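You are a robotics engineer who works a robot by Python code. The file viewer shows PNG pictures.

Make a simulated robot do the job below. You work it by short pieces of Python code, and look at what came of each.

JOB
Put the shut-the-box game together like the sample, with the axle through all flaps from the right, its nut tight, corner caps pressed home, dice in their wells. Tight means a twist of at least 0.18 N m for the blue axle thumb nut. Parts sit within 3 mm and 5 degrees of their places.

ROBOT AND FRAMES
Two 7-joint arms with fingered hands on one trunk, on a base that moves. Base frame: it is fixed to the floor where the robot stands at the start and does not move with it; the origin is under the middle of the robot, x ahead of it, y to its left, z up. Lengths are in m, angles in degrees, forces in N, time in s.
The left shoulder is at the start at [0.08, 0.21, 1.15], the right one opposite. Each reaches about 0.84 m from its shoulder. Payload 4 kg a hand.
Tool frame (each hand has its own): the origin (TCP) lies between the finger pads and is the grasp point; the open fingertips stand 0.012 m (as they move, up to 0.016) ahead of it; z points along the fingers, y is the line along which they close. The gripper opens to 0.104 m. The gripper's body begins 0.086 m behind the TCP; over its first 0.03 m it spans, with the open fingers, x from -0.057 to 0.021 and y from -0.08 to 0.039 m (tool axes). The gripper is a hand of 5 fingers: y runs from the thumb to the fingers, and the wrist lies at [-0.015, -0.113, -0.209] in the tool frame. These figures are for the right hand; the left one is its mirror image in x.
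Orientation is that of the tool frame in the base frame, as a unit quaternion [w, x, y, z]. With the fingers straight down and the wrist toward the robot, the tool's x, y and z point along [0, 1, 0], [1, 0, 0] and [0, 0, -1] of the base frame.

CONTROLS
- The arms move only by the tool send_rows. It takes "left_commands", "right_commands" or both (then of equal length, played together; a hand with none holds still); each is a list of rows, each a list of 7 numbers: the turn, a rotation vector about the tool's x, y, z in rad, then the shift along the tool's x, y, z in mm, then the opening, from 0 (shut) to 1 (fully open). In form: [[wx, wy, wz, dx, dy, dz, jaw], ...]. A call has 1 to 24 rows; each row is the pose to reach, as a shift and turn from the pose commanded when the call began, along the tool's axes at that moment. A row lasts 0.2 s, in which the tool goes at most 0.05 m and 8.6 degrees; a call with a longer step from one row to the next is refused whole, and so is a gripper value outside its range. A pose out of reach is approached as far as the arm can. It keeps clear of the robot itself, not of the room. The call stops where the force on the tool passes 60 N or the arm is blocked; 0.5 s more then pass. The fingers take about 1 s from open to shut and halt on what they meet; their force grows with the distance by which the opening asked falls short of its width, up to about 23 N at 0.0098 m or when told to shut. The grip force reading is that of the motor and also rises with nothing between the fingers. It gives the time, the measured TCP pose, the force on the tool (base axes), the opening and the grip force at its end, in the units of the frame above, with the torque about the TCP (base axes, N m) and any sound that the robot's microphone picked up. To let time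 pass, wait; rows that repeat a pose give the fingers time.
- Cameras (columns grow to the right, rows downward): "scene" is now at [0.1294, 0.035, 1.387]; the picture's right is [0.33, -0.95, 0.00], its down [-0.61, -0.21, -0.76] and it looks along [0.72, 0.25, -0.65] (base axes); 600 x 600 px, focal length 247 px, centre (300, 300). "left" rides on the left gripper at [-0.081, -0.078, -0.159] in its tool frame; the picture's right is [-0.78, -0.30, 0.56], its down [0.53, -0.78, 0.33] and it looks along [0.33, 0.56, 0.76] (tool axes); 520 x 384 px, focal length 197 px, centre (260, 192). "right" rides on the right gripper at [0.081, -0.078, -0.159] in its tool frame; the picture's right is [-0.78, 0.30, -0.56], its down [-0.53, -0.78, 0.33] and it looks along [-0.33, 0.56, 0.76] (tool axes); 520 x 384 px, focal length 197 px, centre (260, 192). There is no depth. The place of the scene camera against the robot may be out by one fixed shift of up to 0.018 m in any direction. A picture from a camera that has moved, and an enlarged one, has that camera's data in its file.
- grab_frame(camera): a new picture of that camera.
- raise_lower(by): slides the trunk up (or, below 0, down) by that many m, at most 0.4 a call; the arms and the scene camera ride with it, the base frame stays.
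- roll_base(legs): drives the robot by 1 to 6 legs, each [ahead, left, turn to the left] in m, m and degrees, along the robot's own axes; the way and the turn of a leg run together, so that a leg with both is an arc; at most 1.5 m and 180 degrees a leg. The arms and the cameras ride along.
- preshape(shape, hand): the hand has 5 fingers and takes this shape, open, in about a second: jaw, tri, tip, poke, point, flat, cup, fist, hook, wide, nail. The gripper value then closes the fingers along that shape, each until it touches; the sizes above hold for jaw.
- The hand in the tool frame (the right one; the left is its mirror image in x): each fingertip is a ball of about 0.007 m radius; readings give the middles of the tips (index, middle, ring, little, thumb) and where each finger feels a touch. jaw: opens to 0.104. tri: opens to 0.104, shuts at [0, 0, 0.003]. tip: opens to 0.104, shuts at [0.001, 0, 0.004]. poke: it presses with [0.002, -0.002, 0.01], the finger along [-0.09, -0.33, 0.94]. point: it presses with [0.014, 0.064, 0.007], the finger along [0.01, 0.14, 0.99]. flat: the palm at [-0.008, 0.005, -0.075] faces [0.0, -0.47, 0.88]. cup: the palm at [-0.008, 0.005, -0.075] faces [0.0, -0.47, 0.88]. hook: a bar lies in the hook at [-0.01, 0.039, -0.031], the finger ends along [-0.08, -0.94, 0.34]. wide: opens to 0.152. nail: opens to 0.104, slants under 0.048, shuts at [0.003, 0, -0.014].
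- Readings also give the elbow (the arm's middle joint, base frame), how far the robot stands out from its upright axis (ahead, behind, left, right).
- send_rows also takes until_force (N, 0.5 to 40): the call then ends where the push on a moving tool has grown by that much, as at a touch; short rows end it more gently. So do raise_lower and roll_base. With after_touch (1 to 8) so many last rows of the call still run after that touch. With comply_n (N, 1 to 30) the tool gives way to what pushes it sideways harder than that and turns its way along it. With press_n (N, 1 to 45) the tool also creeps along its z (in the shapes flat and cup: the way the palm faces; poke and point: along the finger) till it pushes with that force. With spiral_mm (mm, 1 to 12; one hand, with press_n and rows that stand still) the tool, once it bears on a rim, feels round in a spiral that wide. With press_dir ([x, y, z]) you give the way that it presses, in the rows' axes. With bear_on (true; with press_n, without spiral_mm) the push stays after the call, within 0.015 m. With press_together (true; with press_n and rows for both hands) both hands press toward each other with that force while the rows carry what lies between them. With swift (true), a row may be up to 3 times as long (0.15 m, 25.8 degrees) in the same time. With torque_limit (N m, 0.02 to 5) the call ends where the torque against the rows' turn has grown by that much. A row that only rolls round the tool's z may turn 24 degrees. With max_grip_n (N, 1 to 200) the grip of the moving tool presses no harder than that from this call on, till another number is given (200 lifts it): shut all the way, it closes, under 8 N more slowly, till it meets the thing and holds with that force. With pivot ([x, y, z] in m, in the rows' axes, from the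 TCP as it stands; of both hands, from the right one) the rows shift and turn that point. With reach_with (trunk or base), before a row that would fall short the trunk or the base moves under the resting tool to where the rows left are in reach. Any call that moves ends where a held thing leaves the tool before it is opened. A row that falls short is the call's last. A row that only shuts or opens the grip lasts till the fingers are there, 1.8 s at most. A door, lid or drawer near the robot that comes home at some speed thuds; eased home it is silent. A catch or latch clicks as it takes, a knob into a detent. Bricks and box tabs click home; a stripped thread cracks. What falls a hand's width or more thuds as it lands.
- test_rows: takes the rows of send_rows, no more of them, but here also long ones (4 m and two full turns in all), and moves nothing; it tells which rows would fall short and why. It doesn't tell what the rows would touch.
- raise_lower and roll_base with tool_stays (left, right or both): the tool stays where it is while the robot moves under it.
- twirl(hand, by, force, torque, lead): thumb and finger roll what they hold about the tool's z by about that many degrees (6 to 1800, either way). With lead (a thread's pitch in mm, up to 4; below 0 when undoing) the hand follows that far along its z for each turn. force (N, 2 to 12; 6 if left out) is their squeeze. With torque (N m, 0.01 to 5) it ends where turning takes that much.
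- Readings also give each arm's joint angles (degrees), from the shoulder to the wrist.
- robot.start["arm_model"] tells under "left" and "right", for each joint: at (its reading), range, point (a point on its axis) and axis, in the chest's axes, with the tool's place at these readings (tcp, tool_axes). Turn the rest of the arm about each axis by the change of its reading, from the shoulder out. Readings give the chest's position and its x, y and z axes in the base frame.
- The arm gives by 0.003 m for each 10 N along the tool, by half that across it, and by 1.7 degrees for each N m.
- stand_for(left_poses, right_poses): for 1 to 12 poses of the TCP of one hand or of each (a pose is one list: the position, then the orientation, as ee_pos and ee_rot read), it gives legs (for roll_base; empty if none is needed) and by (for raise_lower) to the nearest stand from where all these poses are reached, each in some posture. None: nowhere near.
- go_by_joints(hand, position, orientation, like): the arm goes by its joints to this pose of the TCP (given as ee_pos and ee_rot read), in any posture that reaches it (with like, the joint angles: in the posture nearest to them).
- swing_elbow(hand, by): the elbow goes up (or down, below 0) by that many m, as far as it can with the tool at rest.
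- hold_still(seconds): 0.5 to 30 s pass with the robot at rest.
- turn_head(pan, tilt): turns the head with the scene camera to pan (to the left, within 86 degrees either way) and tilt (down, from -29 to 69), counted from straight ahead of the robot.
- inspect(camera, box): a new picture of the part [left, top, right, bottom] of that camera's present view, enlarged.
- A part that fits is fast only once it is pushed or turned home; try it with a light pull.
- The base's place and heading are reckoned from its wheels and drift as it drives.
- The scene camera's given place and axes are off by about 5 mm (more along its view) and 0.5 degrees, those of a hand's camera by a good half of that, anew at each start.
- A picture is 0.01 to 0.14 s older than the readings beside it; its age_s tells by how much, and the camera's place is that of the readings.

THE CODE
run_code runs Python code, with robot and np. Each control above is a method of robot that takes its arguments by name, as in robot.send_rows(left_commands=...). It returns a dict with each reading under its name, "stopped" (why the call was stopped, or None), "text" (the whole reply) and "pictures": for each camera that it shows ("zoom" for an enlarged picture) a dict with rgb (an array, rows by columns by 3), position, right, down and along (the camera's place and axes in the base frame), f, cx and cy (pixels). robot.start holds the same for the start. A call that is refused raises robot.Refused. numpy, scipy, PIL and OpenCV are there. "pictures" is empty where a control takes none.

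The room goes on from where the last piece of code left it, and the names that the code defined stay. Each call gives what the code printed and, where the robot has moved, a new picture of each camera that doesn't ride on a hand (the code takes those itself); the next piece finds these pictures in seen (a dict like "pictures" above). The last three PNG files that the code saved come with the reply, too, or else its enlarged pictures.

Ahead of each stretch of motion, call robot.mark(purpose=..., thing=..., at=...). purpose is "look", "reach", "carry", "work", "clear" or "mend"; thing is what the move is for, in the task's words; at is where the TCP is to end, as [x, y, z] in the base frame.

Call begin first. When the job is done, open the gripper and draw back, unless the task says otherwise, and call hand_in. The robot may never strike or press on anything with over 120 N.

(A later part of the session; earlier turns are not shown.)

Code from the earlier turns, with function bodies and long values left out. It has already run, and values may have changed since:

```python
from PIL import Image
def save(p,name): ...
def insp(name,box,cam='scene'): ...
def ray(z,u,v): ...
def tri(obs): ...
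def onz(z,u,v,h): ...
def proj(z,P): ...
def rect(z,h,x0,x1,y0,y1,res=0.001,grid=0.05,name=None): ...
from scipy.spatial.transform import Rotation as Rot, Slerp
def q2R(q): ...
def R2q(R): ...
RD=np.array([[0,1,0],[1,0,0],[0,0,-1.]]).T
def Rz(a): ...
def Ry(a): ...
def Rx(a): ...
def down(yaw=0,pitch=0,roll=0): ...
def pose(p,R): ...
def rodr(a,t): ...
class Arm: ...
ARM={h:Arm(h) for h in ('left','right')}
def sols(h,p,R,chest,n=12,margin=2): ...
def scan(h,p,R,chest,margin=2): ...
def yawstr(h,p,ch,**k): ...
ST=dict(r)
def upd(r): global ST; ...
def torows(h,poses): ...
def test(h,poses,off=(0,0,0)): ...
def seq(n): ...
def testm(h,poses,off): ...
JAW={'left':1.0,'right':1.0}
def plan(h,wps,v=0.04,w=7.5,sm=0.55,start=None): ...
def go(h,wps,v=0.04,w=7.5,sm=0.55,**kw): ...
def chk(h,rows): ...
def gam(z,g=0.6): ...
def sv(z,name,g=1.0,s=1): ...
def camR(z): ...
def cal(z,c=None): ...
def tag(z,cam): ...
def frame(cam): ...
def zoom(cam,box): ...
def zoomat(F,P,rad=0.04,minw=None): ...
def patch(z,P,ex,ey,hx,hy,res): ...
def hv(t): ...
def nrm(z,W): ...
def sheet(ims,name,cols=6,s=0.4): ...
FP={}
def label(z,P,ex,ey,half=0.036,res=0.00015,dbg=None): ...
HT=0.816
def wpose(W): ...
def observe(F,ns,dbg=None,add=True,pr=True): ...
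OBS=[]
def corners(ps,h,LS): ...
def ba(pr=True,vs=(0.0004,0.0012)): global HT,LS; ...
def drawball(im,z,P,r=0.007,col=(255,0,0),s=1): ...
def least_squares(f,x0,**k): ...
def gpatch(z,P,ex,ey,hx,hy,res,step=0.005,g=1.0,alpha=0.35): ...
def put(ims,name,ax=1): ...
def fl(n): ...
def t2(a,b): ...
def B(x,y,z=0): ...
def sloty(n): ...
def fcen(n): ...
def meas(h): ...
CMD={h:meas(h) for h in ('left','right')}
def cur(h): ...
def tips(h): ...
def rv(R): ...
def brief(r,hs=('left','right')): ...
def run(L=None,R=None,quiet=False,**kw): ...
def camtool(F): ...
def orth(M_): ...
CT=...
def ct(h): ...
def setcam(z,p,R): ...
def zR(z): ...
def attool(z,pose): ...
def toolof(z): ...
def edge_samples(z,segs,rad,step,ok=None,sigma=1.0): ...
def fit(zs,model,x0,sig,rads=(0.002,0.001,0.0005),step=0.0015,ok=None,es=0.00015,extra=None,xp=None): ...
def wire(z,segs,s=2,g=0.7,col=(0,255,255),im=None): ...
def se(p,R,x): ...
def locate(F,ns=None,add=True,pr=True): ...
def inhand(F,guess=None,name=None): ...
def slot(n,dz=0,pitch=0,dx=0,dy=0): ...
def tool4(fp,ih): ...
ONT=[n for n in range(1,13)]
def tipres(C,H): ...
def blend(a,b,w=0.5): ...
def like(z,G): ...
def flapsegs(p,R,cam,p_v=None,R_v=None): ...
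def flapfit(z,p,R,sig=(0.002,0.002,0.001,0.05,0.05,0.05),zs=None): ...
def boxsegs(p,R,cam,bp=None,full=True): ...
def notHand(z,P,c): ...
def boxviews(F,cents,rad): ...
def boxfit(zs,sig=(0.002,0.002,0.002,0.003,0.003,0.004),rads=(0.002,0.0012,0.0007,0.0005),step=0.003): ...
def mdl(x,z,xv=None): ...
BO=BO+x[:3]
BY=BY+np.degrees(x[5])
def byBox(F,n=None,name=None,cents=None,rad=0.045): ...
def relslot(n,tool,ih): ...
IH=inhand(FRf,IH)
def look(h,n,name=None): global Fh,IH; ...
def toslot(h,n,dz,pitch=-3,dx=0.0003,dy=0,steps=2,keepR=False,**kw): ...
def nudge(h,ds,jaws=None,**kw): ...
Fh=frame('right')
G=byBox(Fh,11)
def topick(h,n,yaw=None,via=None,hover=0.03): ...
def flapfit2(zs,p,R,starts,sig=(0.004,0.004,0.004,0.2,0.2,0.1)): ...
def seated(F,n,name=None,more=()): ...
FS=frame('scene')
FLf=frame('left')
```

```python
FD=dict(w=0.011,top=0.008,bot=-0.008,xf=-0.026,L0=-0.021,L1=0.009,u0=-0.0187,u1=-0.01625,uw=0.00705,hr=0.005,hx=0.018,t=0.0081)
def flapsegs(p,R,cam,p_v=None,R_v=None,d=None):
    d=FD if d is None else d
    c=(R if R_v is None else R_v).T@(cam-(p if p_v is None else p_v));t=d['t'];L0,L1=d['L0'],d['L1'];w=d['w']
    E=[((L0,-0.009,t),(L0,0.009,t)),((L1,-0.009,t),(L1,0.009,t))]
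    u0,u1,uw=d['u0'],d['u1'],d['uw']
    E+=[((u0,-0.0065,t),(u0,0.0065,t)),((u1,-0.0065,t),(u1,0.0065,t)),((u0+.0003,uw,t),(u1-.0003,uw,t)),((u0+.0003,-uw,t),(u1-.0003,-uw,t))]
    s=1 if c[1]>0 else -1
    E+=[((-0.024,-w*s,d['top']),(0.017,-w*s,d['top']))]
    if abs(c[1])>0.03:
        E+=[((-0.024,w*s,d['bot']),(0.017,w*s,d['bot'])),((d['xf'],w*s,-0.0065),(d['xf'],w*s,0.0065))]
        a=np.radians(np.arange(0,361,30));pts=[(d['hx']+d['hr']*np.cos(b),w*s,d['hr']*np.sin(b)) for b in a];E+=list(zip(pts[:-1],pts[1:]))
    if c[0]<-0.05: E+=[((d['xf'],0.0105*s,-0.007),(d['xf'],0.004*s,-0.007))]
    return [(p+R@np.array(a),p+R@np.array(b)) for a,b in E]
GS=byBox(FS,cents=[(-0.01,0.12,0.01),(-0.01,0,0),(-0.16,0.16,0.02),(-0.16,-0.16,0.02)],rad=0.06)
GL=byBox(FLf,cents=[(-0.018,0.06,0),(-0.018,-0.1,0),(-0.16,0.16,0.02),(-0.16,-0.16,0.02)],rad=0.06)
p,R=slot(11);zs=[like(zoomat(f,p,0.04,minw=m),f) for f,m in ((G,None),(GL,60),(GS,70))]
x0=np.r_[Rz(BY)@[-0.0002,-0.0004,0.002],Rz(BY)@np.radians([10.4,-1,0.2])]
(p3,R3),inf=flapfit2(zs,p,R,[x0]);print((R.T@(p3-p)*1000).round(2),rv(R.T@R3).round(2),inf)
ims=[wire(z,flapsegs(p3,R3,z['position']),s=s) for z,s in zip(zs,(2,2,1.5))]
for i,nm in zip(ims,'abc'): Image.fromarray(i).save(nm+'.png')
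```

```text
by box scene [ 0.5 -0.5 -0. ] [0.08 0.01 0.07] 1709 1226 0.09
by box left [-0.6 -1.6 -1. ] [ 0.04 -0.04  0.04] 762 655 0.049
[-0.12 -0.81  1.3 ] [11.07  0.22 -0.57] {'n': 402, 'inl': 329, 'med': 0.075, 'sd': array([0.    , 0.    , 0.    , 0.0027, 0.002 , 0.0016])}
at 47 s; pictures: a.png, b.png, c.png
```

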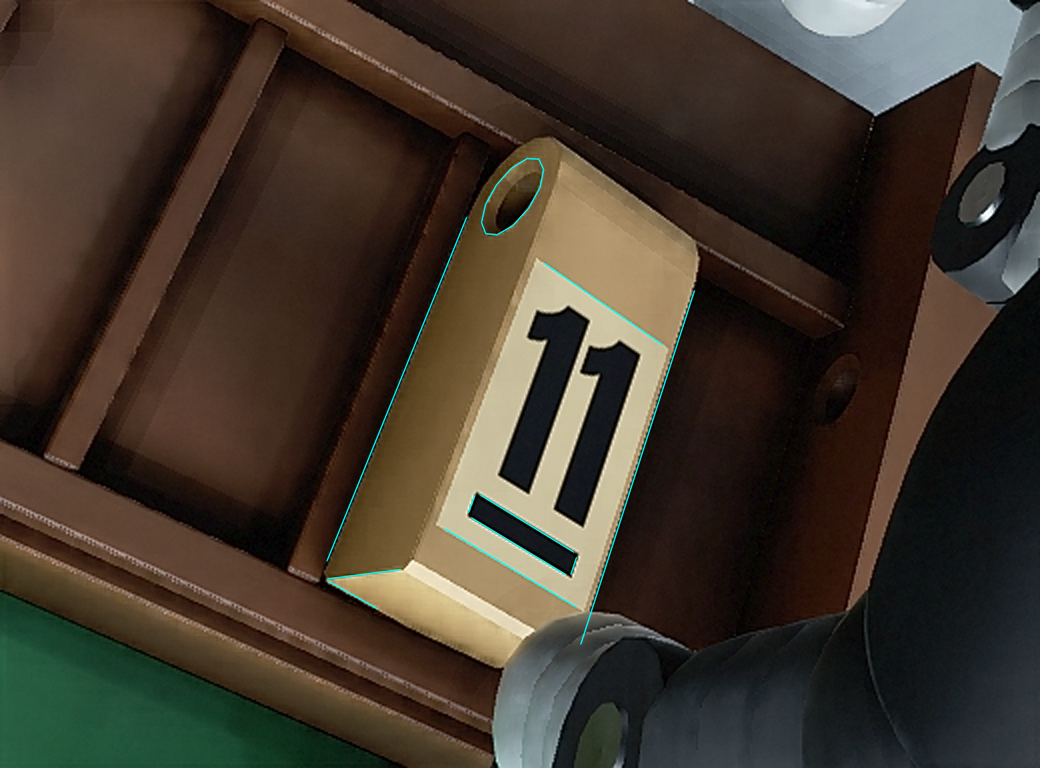

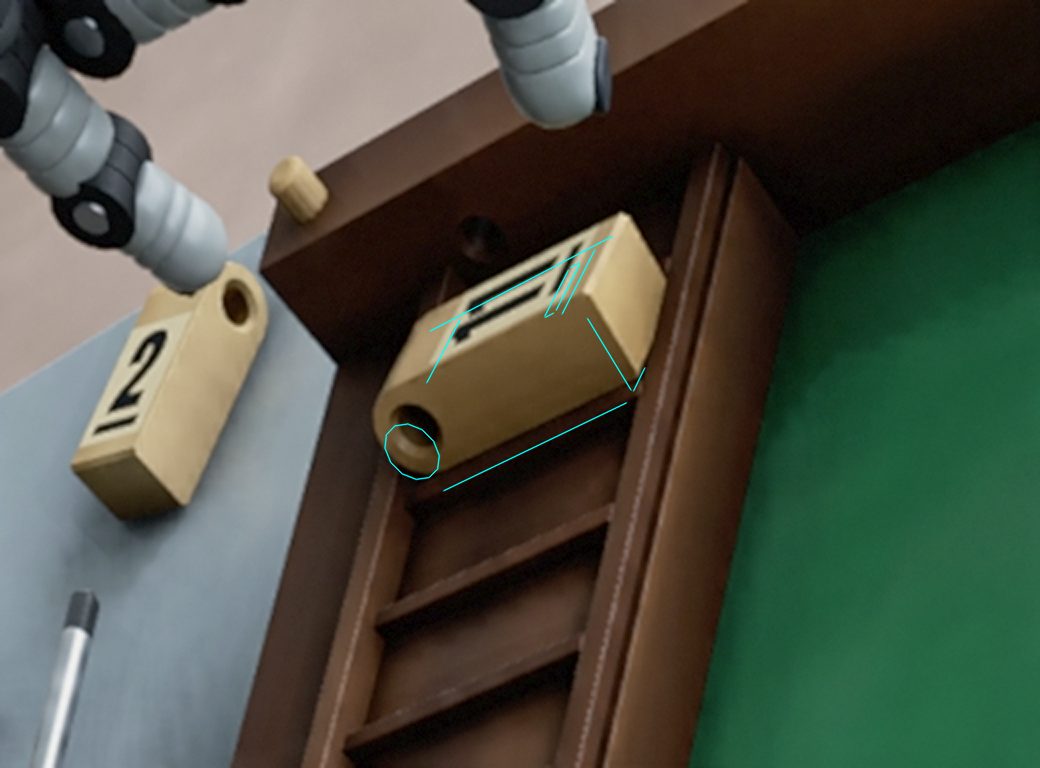

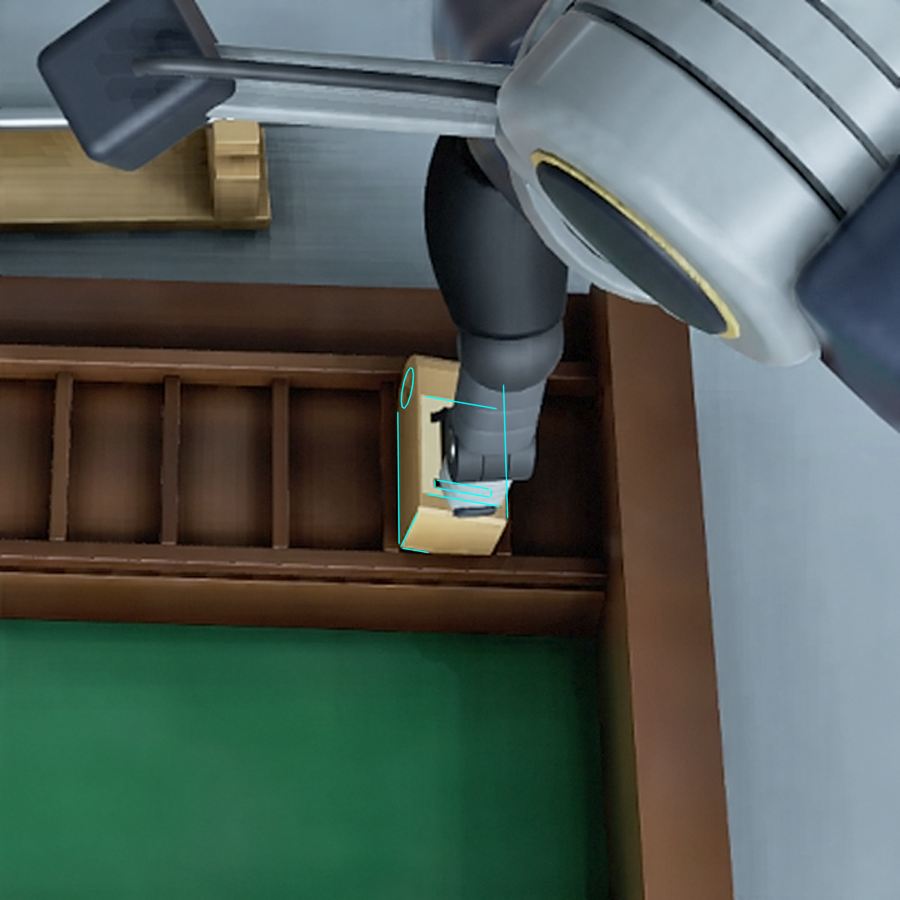

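```python
GL=locate(FLf,ONT,add=False)
zl=boxviews(GL,[(-0.018,0.06,0),(-0.018,-0.1,0),(-0.16,0.16,0.02),(-0.16,-0.16,0.02)],0.06)
(pb,Rb_),xx,inf=boxfit(zl,sig=(0.0005,0.0005,0.0005,0.001,0.001,0.001),rads=(0.0007,0.0005),step=0.004);print(xx[:3]*1000,np.degrees(xx[3:]),inf['n'],inf['inl'])
D=Rz(BY)@Rb_.T;GL=setcam(GL,BO+D@(GL['position']-pb),D@zR(GL))
zs=[like(zoomat(f,p,0.04,minw=m),f) for f,m in ((G,None),(GL,60),(GS,70))]
(p3,R3),inf=flapfit2(zs,p,R,[x0]);print((R.T@(p3-p)*1000).round(2),rv(R.T@R3).round(2),inf)
fk=['w','bot','xf','L0','L1','u0','u1','uw','hr','hx'];f0=np.array([FD[k] for k in fk])
def mdl(x,z,xv=None):
    d=dict(FD);d.update(zip(fk,f0+x[6:]));return flapsegs(*se(p3,R3,x[:6]),z['position'],p3,R3,d)
x,inf=fit(zs,mdl,np.zeros(6+len(fk)),np.r_[[0.002]*3,[0.05]*3,[0.0003]*len(fk)],rads=(0.0007,0.0004,0.0004),step=0.0008,es=0.0001)
p4,R4=se(p3,R3,x[:6]);print((R.T@(p4-p)*1000).round(2),rv(R.T@R4).round(2),inf['n'],inf['inl'],inf['med'])
print({k:float(round(v*1000,2)) for k,v in zip(fk,f0+x[6:])})
for c in ((-0.025,0.011,-0.008),(0.018,0.011,-0.008),(-0.025,-0.011,-0.008),(0.018,-0.011,-0.008)): print(R.T@(p4+R4@c-p)*1000+[0,0,8])
put([wire(z,mdl(x,z),s=s)[100:700,200:800] for z,s in zip(zs,(2,2,1.5))],'a.png')
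```

```text
locate 8 [-0.4  1.8 -0.1] [0.09 0.05 0.1 ] rms 0.42
[ 0.169  -0.1062 -0.1001] [ 0.0211 -0.0011  0.0162] 1070 934
[-0.39 -0.72  2.01] [10.6   0.14 -0.63] {'n': 512, 'inl': 452, 'med': 0.059, 'sd': array([0.    , 0.    , 0.    , 0.0023, 0.0014, 0.0012])}
[-0.39 -0.44  2.08] [ 9.94  0.13 -0.51] 569 525 0.034
{'w': 10.83, 'bot': -7.75, 'xf': -26.01, 'L0': -21.03, 'L1': 8.98, 'u0': -18.67, 'u1': -16.2, 'uw': 6.79, 'hr': 5.03, 'hx': 17.99}
[-25.3051  11.994    4.1712]
[17.6931 11.6228  4.041 ]
[-25.5036  -9.6752   0.3756]
[ 17.4946 -10.0464   0.2454]
at 47 s; pictures: a.png
```

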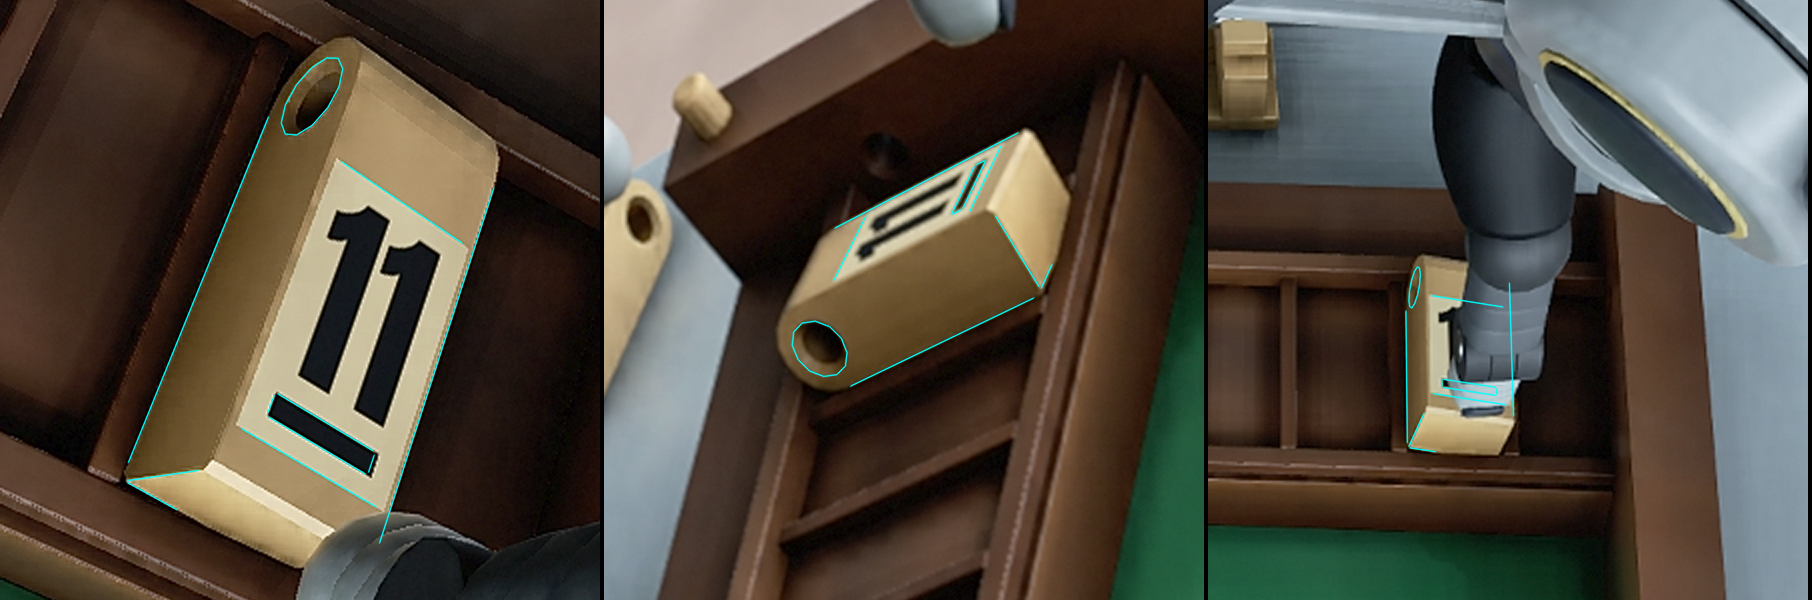

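```python
FD.update(zip(fk,f0+x[6:]));seated(G,11)
p0,R0=CMD['right'];R0=R0;tp=B(-0.018-0.0004+0.0008,sloty(11)-0.001,0.0172)
print(p0,tp,rv(R0@down(BY).T))
robot.mark(purpose='mend',thing='flap 11',at=list(tp))
rows=plan('right',[(tp,R0,0.6,0.02)])
r=run(R=rows+[(tp,R0,0.3)],max_grip_n=3)
Fh=frame('right');G=byBox(Fh,11);seated(G,11,'a.png');CMD['right']=toolof(G);print(CMD['right'][0]-tp)
```

```text
seat 11: [-0.34 -0.48  1.91] [10.14  0.21 -0.56] 232 230
[1.047  0.079  0.8834] [1.0471 0.0781 0.8474] [ 1.3946 -3.6557 -0.6635]
right p [1.0456 0.0774 0.8467] err [-1.5 -0.7 -0.7] [-0.11  0.14 -0.12] F [0.2, 0.9, 0.2] T [0.05, -0.01, 0.0] w 0.0453 g 3.6 q [ 27  49 -77  71  17 -58  53]
   None ['clock: 49.5', 'right_touch: [[0.0003, 0.0234, 0.0061], -, -, -, [-0.0005, -0.0257, 0.0033]]', "right joints allow a turn about the tool's z of: [90.0, -100.0]"]
by box right [ 0.9  0.8 -0.8] [ 0.08  0.02 -0.07] 456 421 0.055
seat 11: [ 0.48 -0.08  1.28] [-0.39  3.41  0.23] 214 201
[-0.0002 -0.0004  0.0005]
at 49 s; pictures: scene, a.png
```

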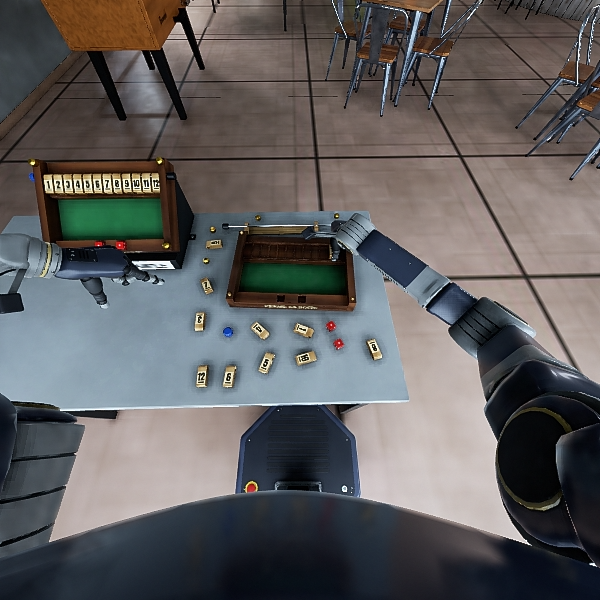

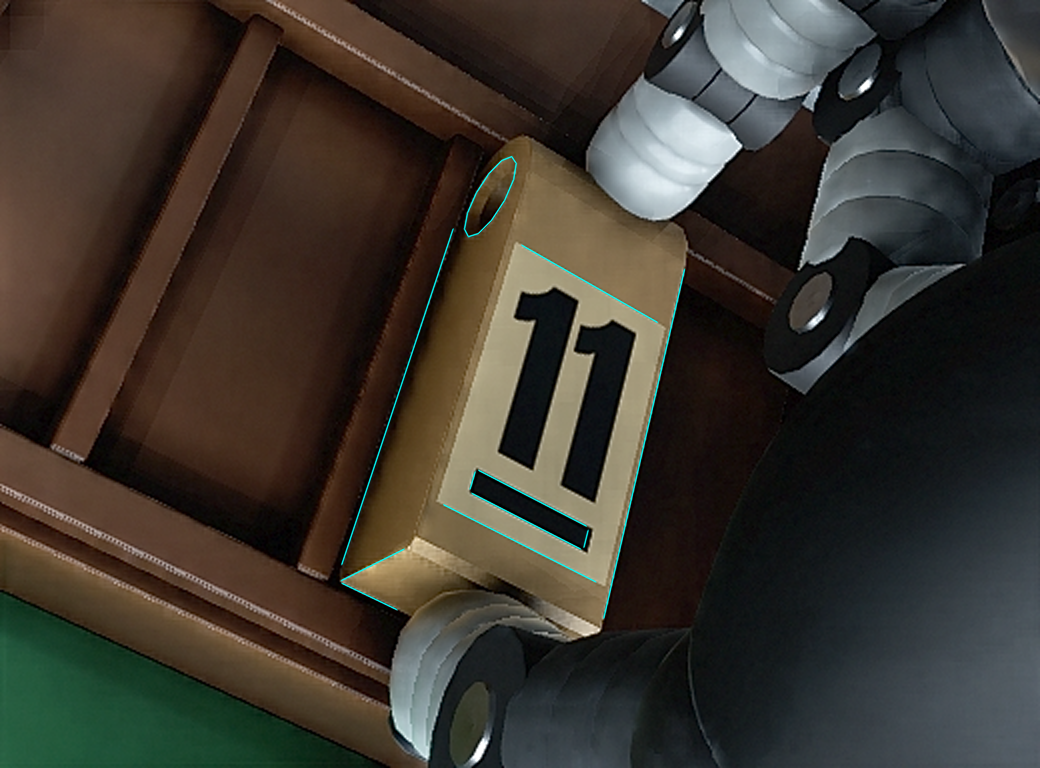

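```python
def yawof(R): return np.degrees(np.arctan2(R[1,1],R[0,1]))
GZ=0.0128   # TCP over the table for the pinch
def pickpath(h,n,yaw=None,release=False,hover=0.022,zt=0.905,y0=None):
    c=fcen(n);t=FP[n][2] if yaw is None else yaw;p0,R0=CMD[h];y0=yawof(R0) if y0 is None else y0
    tp=c+[0,0,HT-0.016+GZ+hover];wps=[];pre=[];start=None
    if release:
        pre=[(p0,R0,0.6)];start=(p0,R0,0.6);wps.append((p0+[0,0,0.03],R0,0.6,0.022))
    for f,z in ((0.12,zt-0.008),(0.45,zt),(0.85,zt-0.02)):
        p=p0+(tp-p0)*f;p[2]=max(z,p[2]);wps.append((p,down(y0+(t-y0)*min(1,f*1.08)),0.62))
    wps.append((tp,down(t),0.62,0.03))
    return pre+plan(h,wps,start=start)
def carrypath(h,tgt,y0,start=None,zt=0.905,y1=None):
    p0,R0=CMD[h] if start is None else start[:2];p1,R1=tgt;y1=yawof(R1) if y1 is None else y1;j=0.3
    wps=[(p0+[0,0,0.035],R0,j,0.02)]
    for f,z in ((0.15,zt-0.015),(0.5,zt),(0.88,zt-0.005)):
        p=p0+(p1-p0)*f;p[2]=z;wps.append((p,down(y0+(y1-y0)*min(1,f*1.1)),j))
    wps+=[(p1+[0,0,0.02],R1,j,0.03),(p1,R1,j,0.015)]
    return plan(h,wps,start=(p0,R0,j))
def dry(h,n,yaw=None,release=False):
    a=pickpath(h,n,yaw,release);t=FP[n][2] if yaw is None else yaw
    g=(fcen(n)+[0,0,HT-0.016+GZ],down(t),0.3)
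    b=carrypath(h,(slot(n,0.012)[0],down(BY)),t,start=g)
    sub=lambda x,k:[x[i] for i in np.linspace(0,len(x)-1,k).round().astype(int)]
    return robot.test_rows(**{h+'_commands':torows(h,sub(a,11)+[g]+sub(b,12))})['text'].split('\n')[0][:220]
print(dry('right',8,release=True))
for n in (12,6,5): print(n,dry('right',n,release=True))
CMD['left']=toolof(GL)
for n in (12,6,5,10,1,4,3,7,8): print('L',n,dry('left',n))
```

```text
every row is in reach
12 every row is in reach
6 every row is in reach
5 every row is in reach
L 12 left hand would fall short: row 21, 22, 23, 24 (row 21: joint 1, 2 at its end (1 is at the shoulder); short by 0.01 m and 0.0 degrees; the last pose is in reach with the trunk moved by -0.1 m; with reach_with the robot l
L 6 left hand would fall short: row 15, 16, 17, 18, 20, 21, 22, 23, 24 (row 15: the arm would meet the robot's body; short by 0.068 m and 0.0 degrees; another posture of the arm reaches the last pose; with reach_with the rob
L 5 every row is in reach
L 10 left hand would fall short: row 22, 23, 24 (row 22: the arm would meet the other arm; short by 0.021 m and 2.0 degrees; the last pose is in reach with the trunk moved by -0.05 m; with reach_with the robot looks for a pla
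L 1 every row is in reach
L 4 every row is in reach
L 3 every row is in reach
L 7 every row is in reach
L 8 left hand would fall short: row 9, 10, 11, 12, 13, 14, 15, 16, 17, 18, 19, 20, 21, 22, 23, 24 (row 9: the arm would meet the other arm; short by 0.031 m and 4.0 degrees; another posture of the arm reaches the last pose;
at 49 s; pictures: scene
```

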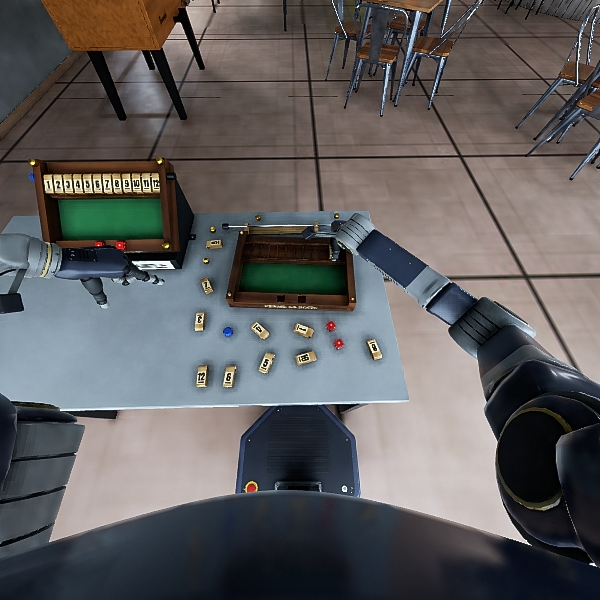

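```python
def goto_pick(h,n,yaw=None,release=None,zt=0.905):
    rows=pickpath(h,n,yaw,release=bool(release),zt=zt)
    if release:
        robot.mark(purpose='clear',thing='flap %d'%release,at=[float(v) for v in CMD[h][0]+[0,0,0.03]])
        r=run(**{h[0].upper():rows[:1]},quiet=True);rows=rows[1:]
    robot.mark(purpose='reach',thing='flap %d'%n,at=[float(v) for v in fcen(n)+[0,0,HT-0.016+GZ]])
    return run(**{h[0].upper():rows})
def scenecheck(ns,name=None):
    global FS,GS
    FS=frame('scene');GS=locate(FS,ONT,add=False,pr=False) if len(ONT)>=4 else FS
    GS=byBox(GS,cents=[(-0.01,0.12,0.01),(-0.01,-0.12,0),(-0.16,0.16,0.02),(-0.16,-0.16,0.02)],rad=0.06)
    for n in ns:
        p,R=slot(n);z=like(zoomat(GS,p,0.04,minw=60),GS)
        (p2,R2),inf=flapfit(z,p,R,sig=(0.002,0.002,0.0007,0.1,0.1,0.05))
        print('seat %d:'%n,(R.T@(p2-p)*1000).round(2),rv(R.T@R2).round(2),inf['n'],inf['inl'])
    if name: sv(zoomat(FS,B(-0.018,0,0.01),0.19),name,0.7,1.7)
r=goto_pick('right',8,release=11)
scenecheck([11],'a.png')
Fh=frame('right');G=locate(Fh);print(toolof(G)[0]-CMD['right'][0]);sv(Fh,'b.png',1,1.5)
```

```text
right p [0.8493 0.0199 0.8948] err [111.7  29.8  59.5] [ 0.5   0.66 49.36] F [-0.4, -0.2, 0.2] T [0.02, 0.02, 0.0] w 0.0628 g 0.1 q [   1  104 -147   80  120  -78  173]
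   None ['clock: 56.5', 'right hand out of reach, approached as far as the arm can: row 5 (row 5: joint 3, 7 at its end (1 is at the shoulder); short by 0.016 m and 8.0 degrees)', "right joints allow a turn about the tool's z of: [0.0, -120.0]"]
by box scene [ 0.2 -0.6 -0.2] [ 0.03 -0.01  0.04] 1267 915 0.087
seat 11: [-0.4  -0.45 -0.03] [-0.77  0.39  1.27] 18 12
locate 1 [ 1.  -0.6 -0.1] [-0.02 -0.04 -0.01] rms 0.44
[0.003  0.0003 0.0018]
at 57 s; pictures: scene, a.png, b.png
```

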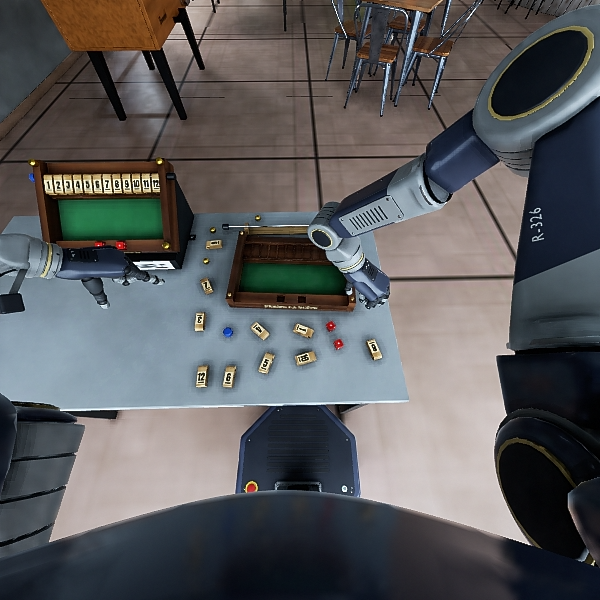

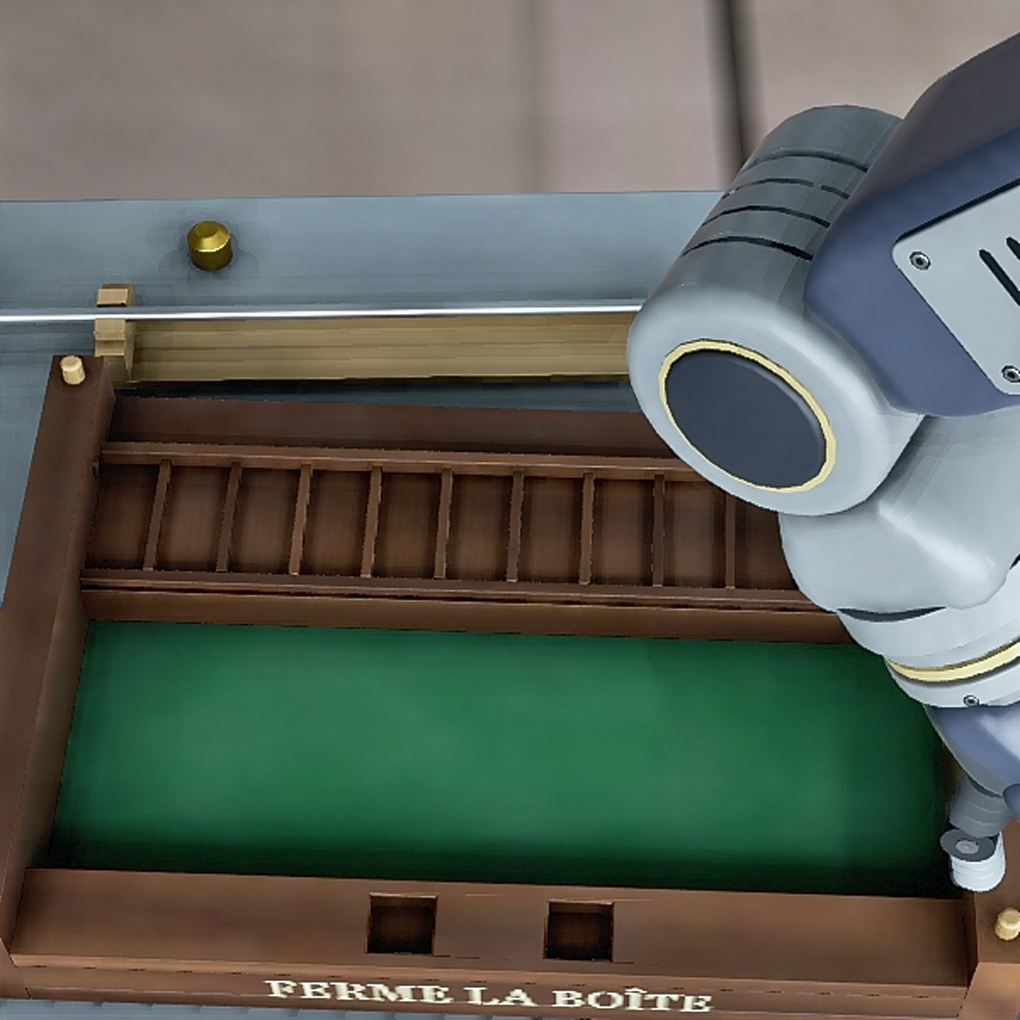

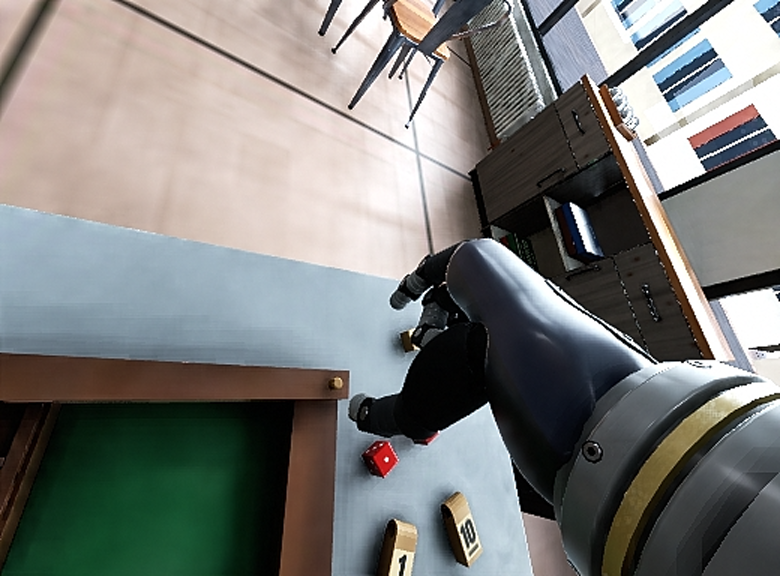

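```python
def chest(): return np.array(ST['chest position'])
def HD(): return ST['robot x, y, heading'][2]
def scanw(h,p,R,margin=2):
    Rh=Rz(HD());return scan(h,Rh.T@(np.array(p)-chest()),Rh.T@R,np.zeros(3),margin)
def marg(h,q): a=ARM[h];return np.minimum(q-a.rng[:,0],a.rng[:,1]-q).min(-1)
def graph(h,rows,q0=None,maxstep=22):
    """widest-margin continuous joint path through the rows"""
    S=[np.array(scanw(h,p,R,0)) for p,R,_ in rows]
    if any(len(s)==0 for s in S): return None
    val=marg(h,S[0]).astype(float)
    if q0 is not None: val=np.where(np.abs(S[0]-q0).max(1)<maxstep,np.maximum(val,5),-1)
    bk=[]
    for i in range(1,len(S)):
        d=np.abs(S[i][:,None]-S[i-1][None]).max(2);v=np.where(d<maxstep,val[None]-d*0.002,-1)
        j=v.argmax(1);bk.append(j);val=np.minimum(v.max(1),marg(h,S[i]))
    k=int(val.argmax())
    if val[k]<0: return None
    path=[S[-1][k]];m=val[k]
    for i in range(len(S)-2,-1,-1): k=bk[i][k];path.append(S[i][k])
    return m,np.array(path[::-1])
for h,t in (('right',FP[8][2]),('right',FP[8][2]+360),('left',FP[8][2]),('left',FP[8][2]+360)):
    g=(fcen(8)+[0,0,HT-0.016+GZ],down(t),0.3)
    b=carrypath(h,(slot(8,0.012)[0],down(BY)),t,start=g);o=graph(h,[g]+b)
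    print(h,t,None if o is None else (o[0].round(1),o[1][0].round(0),o[1][len(b)//2].round(0),o[1][-1].round(0)))
for q in scanw('right',fcen(8)+[0,0,0.835],down(FP[8][2]))[::3]: print(q.round(0))
```

```text
right -165.1219028313295 (np.float64(27.8), array([-55.,  69., 118.,  85., -99., -85., 132.]), array([-74.,  57.,  83.,  83., -93., -84.,  78.]), array([-48.,  47.,  55.,  59., -41., -54.,   7.]))
right 194.8780971686705 (np.float64(25.2), array([  36.,   71., -120.,   85.,   96.,  -89., -143.]), array([ 44.,  48., -69.,  82.,  78., -85., -66.]), array([-10.,  39., -22.,  59.,  -7., -65.,  35.]))
left -165.1219028313295 (np.float64(23.7), array([ -61.,   73.,  122.,   26.,  -84.,  -86., -137.]), array([ -67.,   81.,  108.,   73.,  -48.,  -76., -103.]), array([-52.,  79., 117.,  52., -93., -25.,  -7.]))
left 194.8780971686705 None
[ -63.   48.   95.   88.  -75. -111.  132.]
[-63.  52.  98.  88. 101. 108. -49.]
[ -61.   59.  104.   88.  -86. -101.  130.]
[-60.  62. 107.  88.  90.  97. -50.]
[-57.  68. 113.  88. -97. -91. 130.]
[-56.  72. 116.  88.  79.  87. -49.]
[ -52.   78.  123.   88. -108.  -80.  132.]
[-50.  81. 126.  88.  68.  77. -46.]
[ -46.   86.  133.   88. -120.  -71.  137.]
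[-43.  88. 136.  88.  56.  68. -41.]
[ -38.   93.  143.   88. -133.  -62.  143.]
[  21.   92. -142.   88.  -55.   67.   29.]
[  26.   88. -135.   88.  116.  -73. -147.]
[  29.   85. -132.   88.  -68.   77.   34.]
[  33.   80. -125.   88.  105.  -83. -143.]
[  35.   77. -122.   88.  -79.   87.   37.]
[  39.   71. -116.   88.   94.  -94. -142.]
[  40.   68. -113.   88.  -90.   97.   39.]
[  43.   61. -107.   88.   83. -104. -142.]
[  44.   58. -104.   88. -101.  107.   38.]
at 57 s; pictures: none, as the robot has not moved
```

```python
def fkw(h,q):
    p,R=ARM[h].fk(q);Rh=Rz(HD());return chest()+Rh@p,Rh@R
def jsweep(h,q1,n=12):
    q0=np.array(ST[h+'_joint angles']);T=np.array(ST[h+'_fingertips']+[list(CT[h][0])])
    for f in np.linspace(0,1,n):
        p,R=fkw(h,q0+(q1-q0)*f);P=p+T@R.T;print('%.2f'%f,p.round(3),'idx',P[0].round(3),'thumb',P[4].round(3),'cam',P[5].round(3),'min z %.3f'%P[:,2].min())
tp=fcen(8)+[0,0,0.88]
like_=min(scanw('right',tp,down(FP[8][2])),key=lambda q:np.abs(q-[36,76,-120,88,100,-88,-143]).sum());print(like_.round(0))
jsweep('right',like_)
```

```text
[  36.   83. -119.   94.  105.  -90. -141.]
0.00 [0.849 0.02  0.898] idx [ 0.832 -0.015  0.894] thumb [0.867 0.056 0.894] cam [0.957 0.054 1.056] min z 0.894
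0.09 [0.817 0.025 0.89 ] idx [ 0.812 -0.013  0.883] thumb [0.819 0.065 0.889] cam [0.953 0.083 1.017] min z 0.883
0.18 [0.784 0.025 0.89 ] idx [ 0.79  -0.011  0.877] thumb [0.772 0.063 0.899] cam [0.926 0.114 0.99 ] min z 0.877
0.27 [0.755 0.019 0.898] idx [ 0.768 -0.009  0.874] thumb [0.735 0.047 0.918] cam [0.882 0.139 0.982] min z 0.874
0.36 [0.733 0.006 0.908] idx [ 0.747 -0.01   0.875] thumb [0.711 0.02  0.939] cam [0.833 0.149 0.994] min z 0.875
0.45 [ 0.72  -0.011  0.916] idx [ 0.729 -0.013  0.878] thumb [ 0.705 -0.012  0.954] cam [0.787 0.139 1.021] min z 0.878
0.55 [ 0.717 -0.027  0.92 ] idx [ 0.716 -0.017  0.882] thumb [ 0.713 -0.043  0.957] cam [0.756 0.11  1.053] min z 0.882
0.64 [ 0.72  -0.04   0.917] idx [ 0.707 -0.022  0.884] thumb [ 0.731 -0.065  0.947] cam [0.742 0.065 1.079] min z 0.884
0.73 [ 0.727 -0.045  0.908] idx [ 0.702 -0.026  0.884] thumb [ 0.751 -0.071  0.927] cam [0.748 0.014 1.092] min z 0.884
0.82 [ 0.734 -0.041  0.896] idx [ 0.701 -0.027  0.882] thumb [ 0.769 -0.06   0.904] cam [ 0.77  -0.031  1.087] min z 0.882
0.91 [ 0.739 -0.028  0.886] idx [ 0.701 -0.025  0.879] thumb [ 0.779 -0.034  0.885] cam [ 0.801 -0.061  1.067] min z 0.879
1.00 [ 0.739 -0.009  0.88 ] idx [ 0.701 -0.018  0.876] thumb [0.778 0.001 0.877] cam [ 0.835 -0.068  1.039] min z 0.876
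at 57 s; pictures: none, as the robot has not moved
```

```python
def gj(h,p,R,like_):
    r=upd(robot.go_by_joints(hand=h,position=[float(v) for v in p],orientation=R2q(R),like=[float(v) for v in like_]));CMD[h]=(np.array(p),R);brief(r,(h,));return r
tp=fcen(8)+[0,0,0.85];R=down(FP[8][2])
like_=min(scanw('right',tp,R),key=lambda q:np.abs(q-[36,76,-120,88,100,-88,-143]).sum())
robot.mark(purpose='mend',thing='flap 8',at=[float(v) for v in tp])
r=gj('right',tp,R,like_)
g=(fcen(8)+[0,0,HT-0.016+GZ],R,0.3);b=carrypath('right',(slot(8,0.012)[0],down(BY)),FP[8][2]+360,start=g);print(len(b),chk('right',[g]+b))
Fh=frame('right');G=locate(Fh);print(toolof(G)[0]-CMD['right'][0]);sv(Fh,'b.png',1,1.5)
scenecheck([11],'a.png')
```

```text
right p [ 0.7387 -0.0102  0.85  ] err [ 1.1 -0.3  0. ] [-0.07 -0.09 -0.09] F [-0.4, -0.1, -0.3] T [0.02, -0.02, 0.0] w 0.0628 g 0.2 q [  38   76 -118   91   99  -91 -141]
   None ['clock: 63.0']
32 right hand would fall short: row 15 (row 15: joint 4 at its end (1 is at the shoulder); short by 0.019 m and 234.0 degrees; another posture of the arm reaches the last pose; with reach_with the robot looks for a place from which the rows are in reach)
locate 2 [ 1.4 -1.4 -0.4] [-0.07 -0.07 -0.01] rms 2.04
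[ 0.0019 -0.0009  0.0013]
by box scene [ 0.3 -0.2  0.1] [0.   0.02 0.03] 1596 1160 0.078
seat 11: [ 0.44 -0.43  0.2 ] [ 0.75 -0.07 -0.07] 171 164
at 63 s; pictures: scene, b.png, a.png
```

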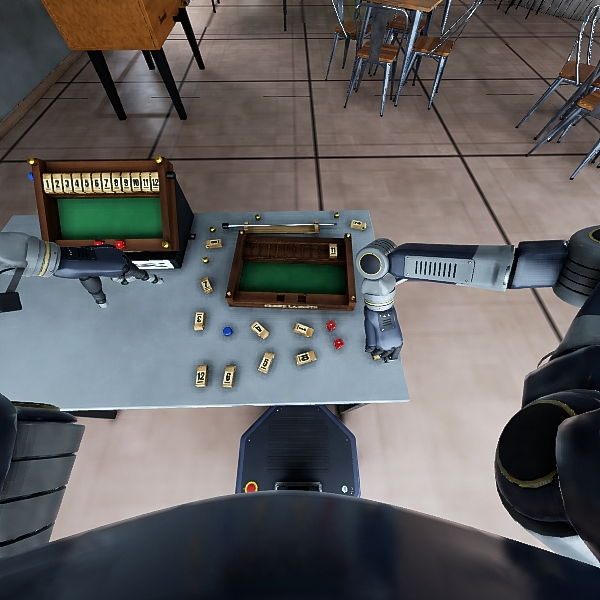

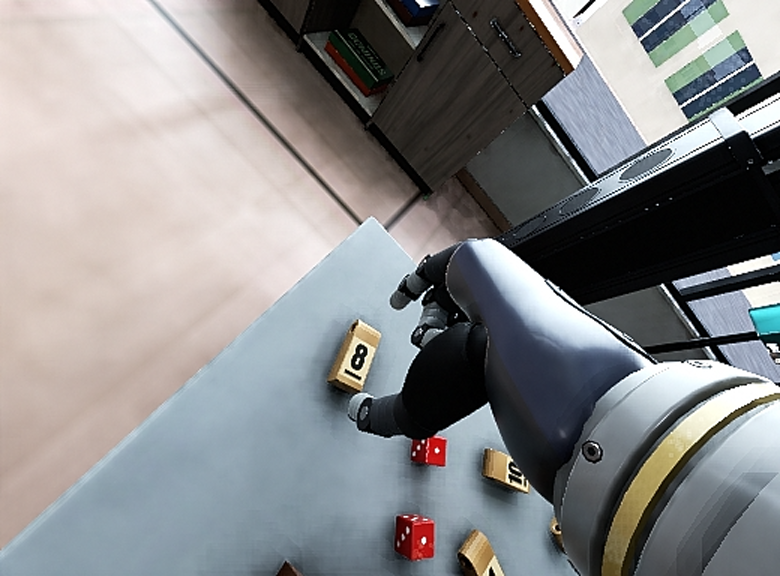

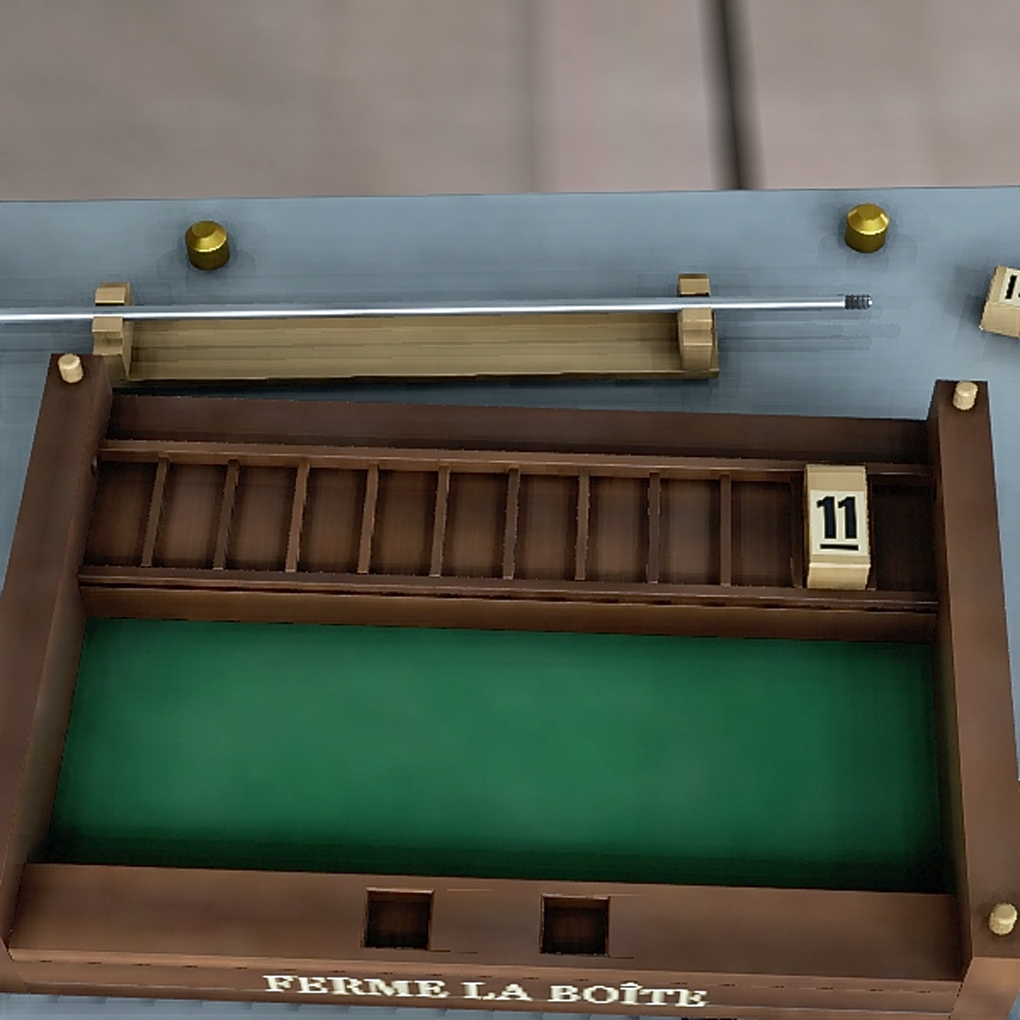

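```python
OBS=[o for o in OBS if np.linalg.norm(o['p0']-Fh['p0'])>1e-6]
def torows(h,poses):
    p0,R0=cur(h);rows=[];last=np.zeros(3)
    for p,R,j in poses:
        w=Rot.from_matrix(R0.T@R).as_rotvec();a=np.linalg.norm(w)
        if a>1e-6:
            w2=w*(a-2*np.pi)/a
            if np.linalg.norm(w2-last)<np.linalg.norm(w-last): w=w2
        last=w;d=R0.T@(np.array(p)-p0)*1000
        rows.append([float(x) for x in np.r_[w,d,j]])
    return rows
def byFlap(h,n,name=None):
    """hand pose from the flap that lies under it"""
    F=frame(h);p=fcen(n)+[0,0,HT-0.008];R=Rz(FP[n][2]);z=zoomat(F,p,0.04)
    (p2,R2),inf=flapfit(z,p,R,sig=(0.002,0.002,0.0015,0.002,0.002,0.01))
    tv=toolof(F);tv=(tv[0]+p-p2,tv[1]);yaw=yawof(tv[1])
    print('by flap',n,((p2-p)*1000).round(1),rv(R2@R.T).round(2),inf['n'],inf['inl'],'| vs cmd',((tv[0]-CMD[h][0])*1000).round(1),rv(tv[1]@CMD[h][1].T).round(2))
    if name: Image.fromarray(wire(z,flapsegs(p2,R2,z['position']))).save(name)
    assert inf['inl']>120
    Rm=blend((tv[0],tv[1]),(tv[0],CMD[h][1]),0.3)[1];CMD[h]=(tv[0],Rm)
def grasp(h,n,name='a.png'):
    global IH,Fh
    byFlap(h,n)
    tp=fcen(n)+[0,0,HT-0.016+GZ]+0.001*hv(FP[n][2])[0];R=down(FP[n][2])
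    rows=plan(h,[(tp+[0,0,0.012],R,0.62,0.02),(tp,R,0.62,0.012)])
    r=run(**{h[0].upper():rows+[(tp,R,0.3)]},max_grip_n=6)
    Fh=frame(h);IH=inhand(Fh,(np.array([0,-0.001,0.0048]),RD.T),name)
print(chk('right',[g]+b))
robot.mark(purpose='reach',thing='flap 8',at=[float(v) for v in g[0]])
grasp('right',8)
```

```text
every row is in reach
by flap 8 [-1.4  1.3  1.3] [ 0.03 -0.02  0.05] 221 221 | vs cmd [ 1.6 -0.6  0.6] [-0.15  0.08  0.16]
right p [ 0.7357 -0.0101  0.8137] err [-0.9  0.1  0.4] [-0.25  0.05 -0.09] F [-0.2, 0.4, 0.9] T [0.0, 0.03, -0.01] w 0.0462 g 6.4 q [  36   72 -121   86   96  -88 -143]
   None ['clock: 65.2', 'right_touch: [[0.0002, 0.0248, 0.0051], -, -, -, [0.0006, -0.0271, 0.0027]]', "right joints allow a turn about the tool's z of: [160.0, -90.0]"]
in hand [ 0.  -0.6  6. ] roll,pitch,yaw [-0.67 -0.08  0.67] {'n': 227, 'inl': 195, 'med': 0.039, 'lab': 1}
at 65 s; pictures: scene, a.png
```

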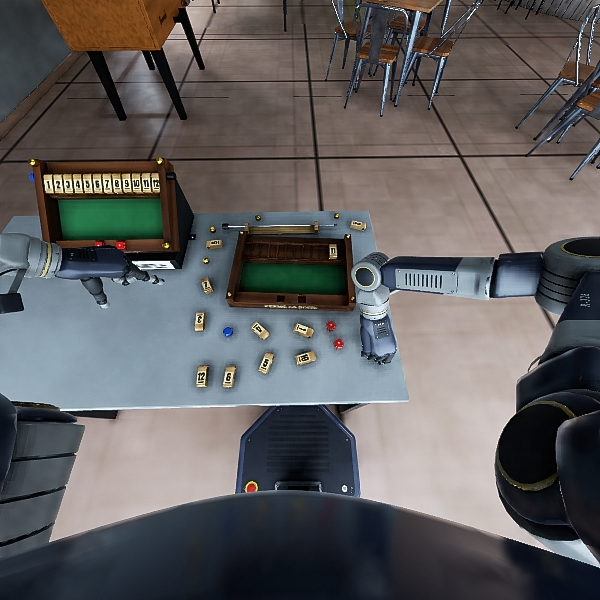

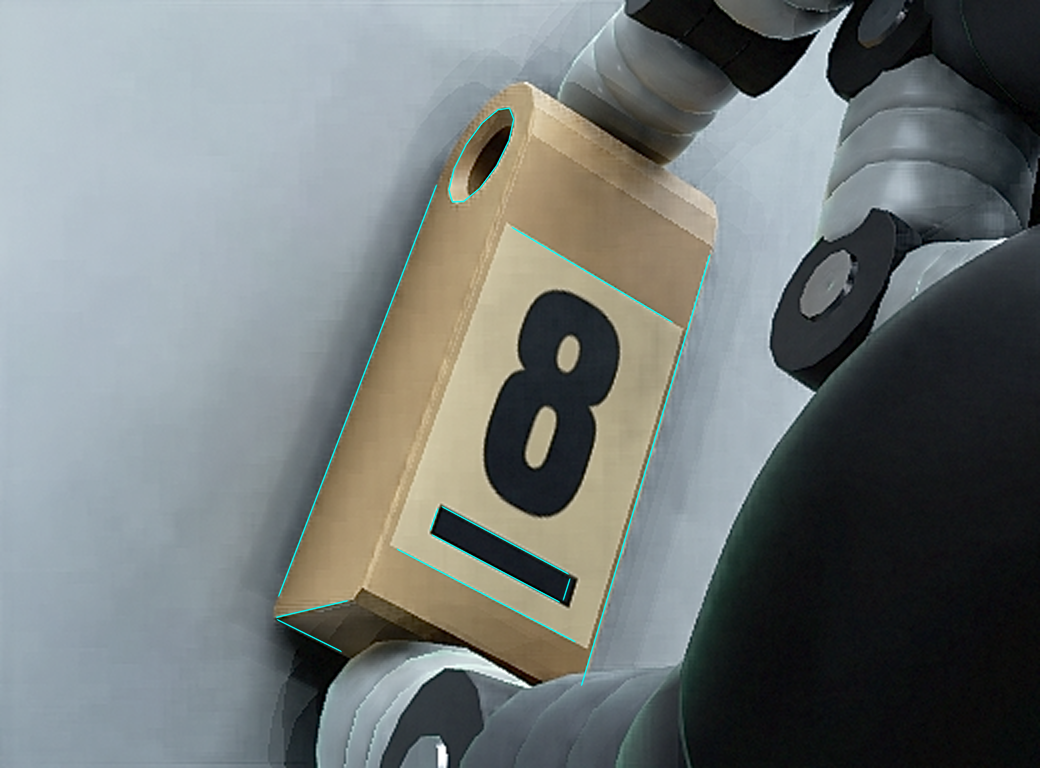

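```python
_fs=flapsegs
def flapsegs(p,R,cam,p_v=None,R_v=None,d=None):
    E=_fs(p,R,cam,p_v,R_v,d);return E[:4]+E[6:]
PIT=-5
def carry(h,n,yaw=None,dz=0.0115,dy=0,zt=0.905,name='a.png'):
    t=FP[n][2] if yaw is None else yaw
    tgt=tool4(slot(n,dz,PIT,dx=0.0003,dy=dy),IH);rows=carrypath(h,tgt,t,zt=zt)
    c=chk(h,rows);print(len(rows),c)
    if 'every' not in c: return
    robot.mark(purpose='carry',thing='flap %d'%n,at=[float(v) for v in tool4(slot(n,0.0038,PIT),IH)[0]])
    if n in ONT: ONT.remove(n)
    r=run(**{h[0].upper():rows+rows[-1:]})
    if r['stopped']: return
    return look(h,n,name)
IH=inhand(Fh,IH)
carry('right',8,FP[8][2]+360)
```

```text
in hand [-0.9  0.6  8.2] roll,pitch,yaw [-0.52 -1.57  1.22] {'n': 198, 'inl': 185, 'med': 0.043, 'lab': 1}
32 every row is in reach
right p [1.0481 0.1619 0.8581] err [-2.3  1.   0.2] [0.33 0.02 0.18] F [-0.1, 0.0, -0.6] T [0.0, -0.01, 0.02] w 0.046 g 5.3 q [  11   74 -109   64   38  -53   85]
   None ['clock: 72.5', 'right_touch: [[-0.0002, 0.0252, 0.0055], -, -, -, [-0.0003, -0.0267, 0.0029]]', "right joints allow a turn about the tool's z of: [70.0, -30.0]"]
in hand [ 0.5 -1.   5.3] roll,pitch,yaw [-0.81  1.41 -0.14] {'n': 223, 'inl': 223, 'med': 0.016, 'lab': 1}
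by box right [ 0.2  0.3 -1.2] [-0.01  0.03 -0.04] 433 400 0.057
flap 8 vs bed: d mm [-2.19  3.04 13.84] roll,pitch,yaw [ 0.11 -2.01 -1.09]
at 73 s; pictures: scene, a.png
```

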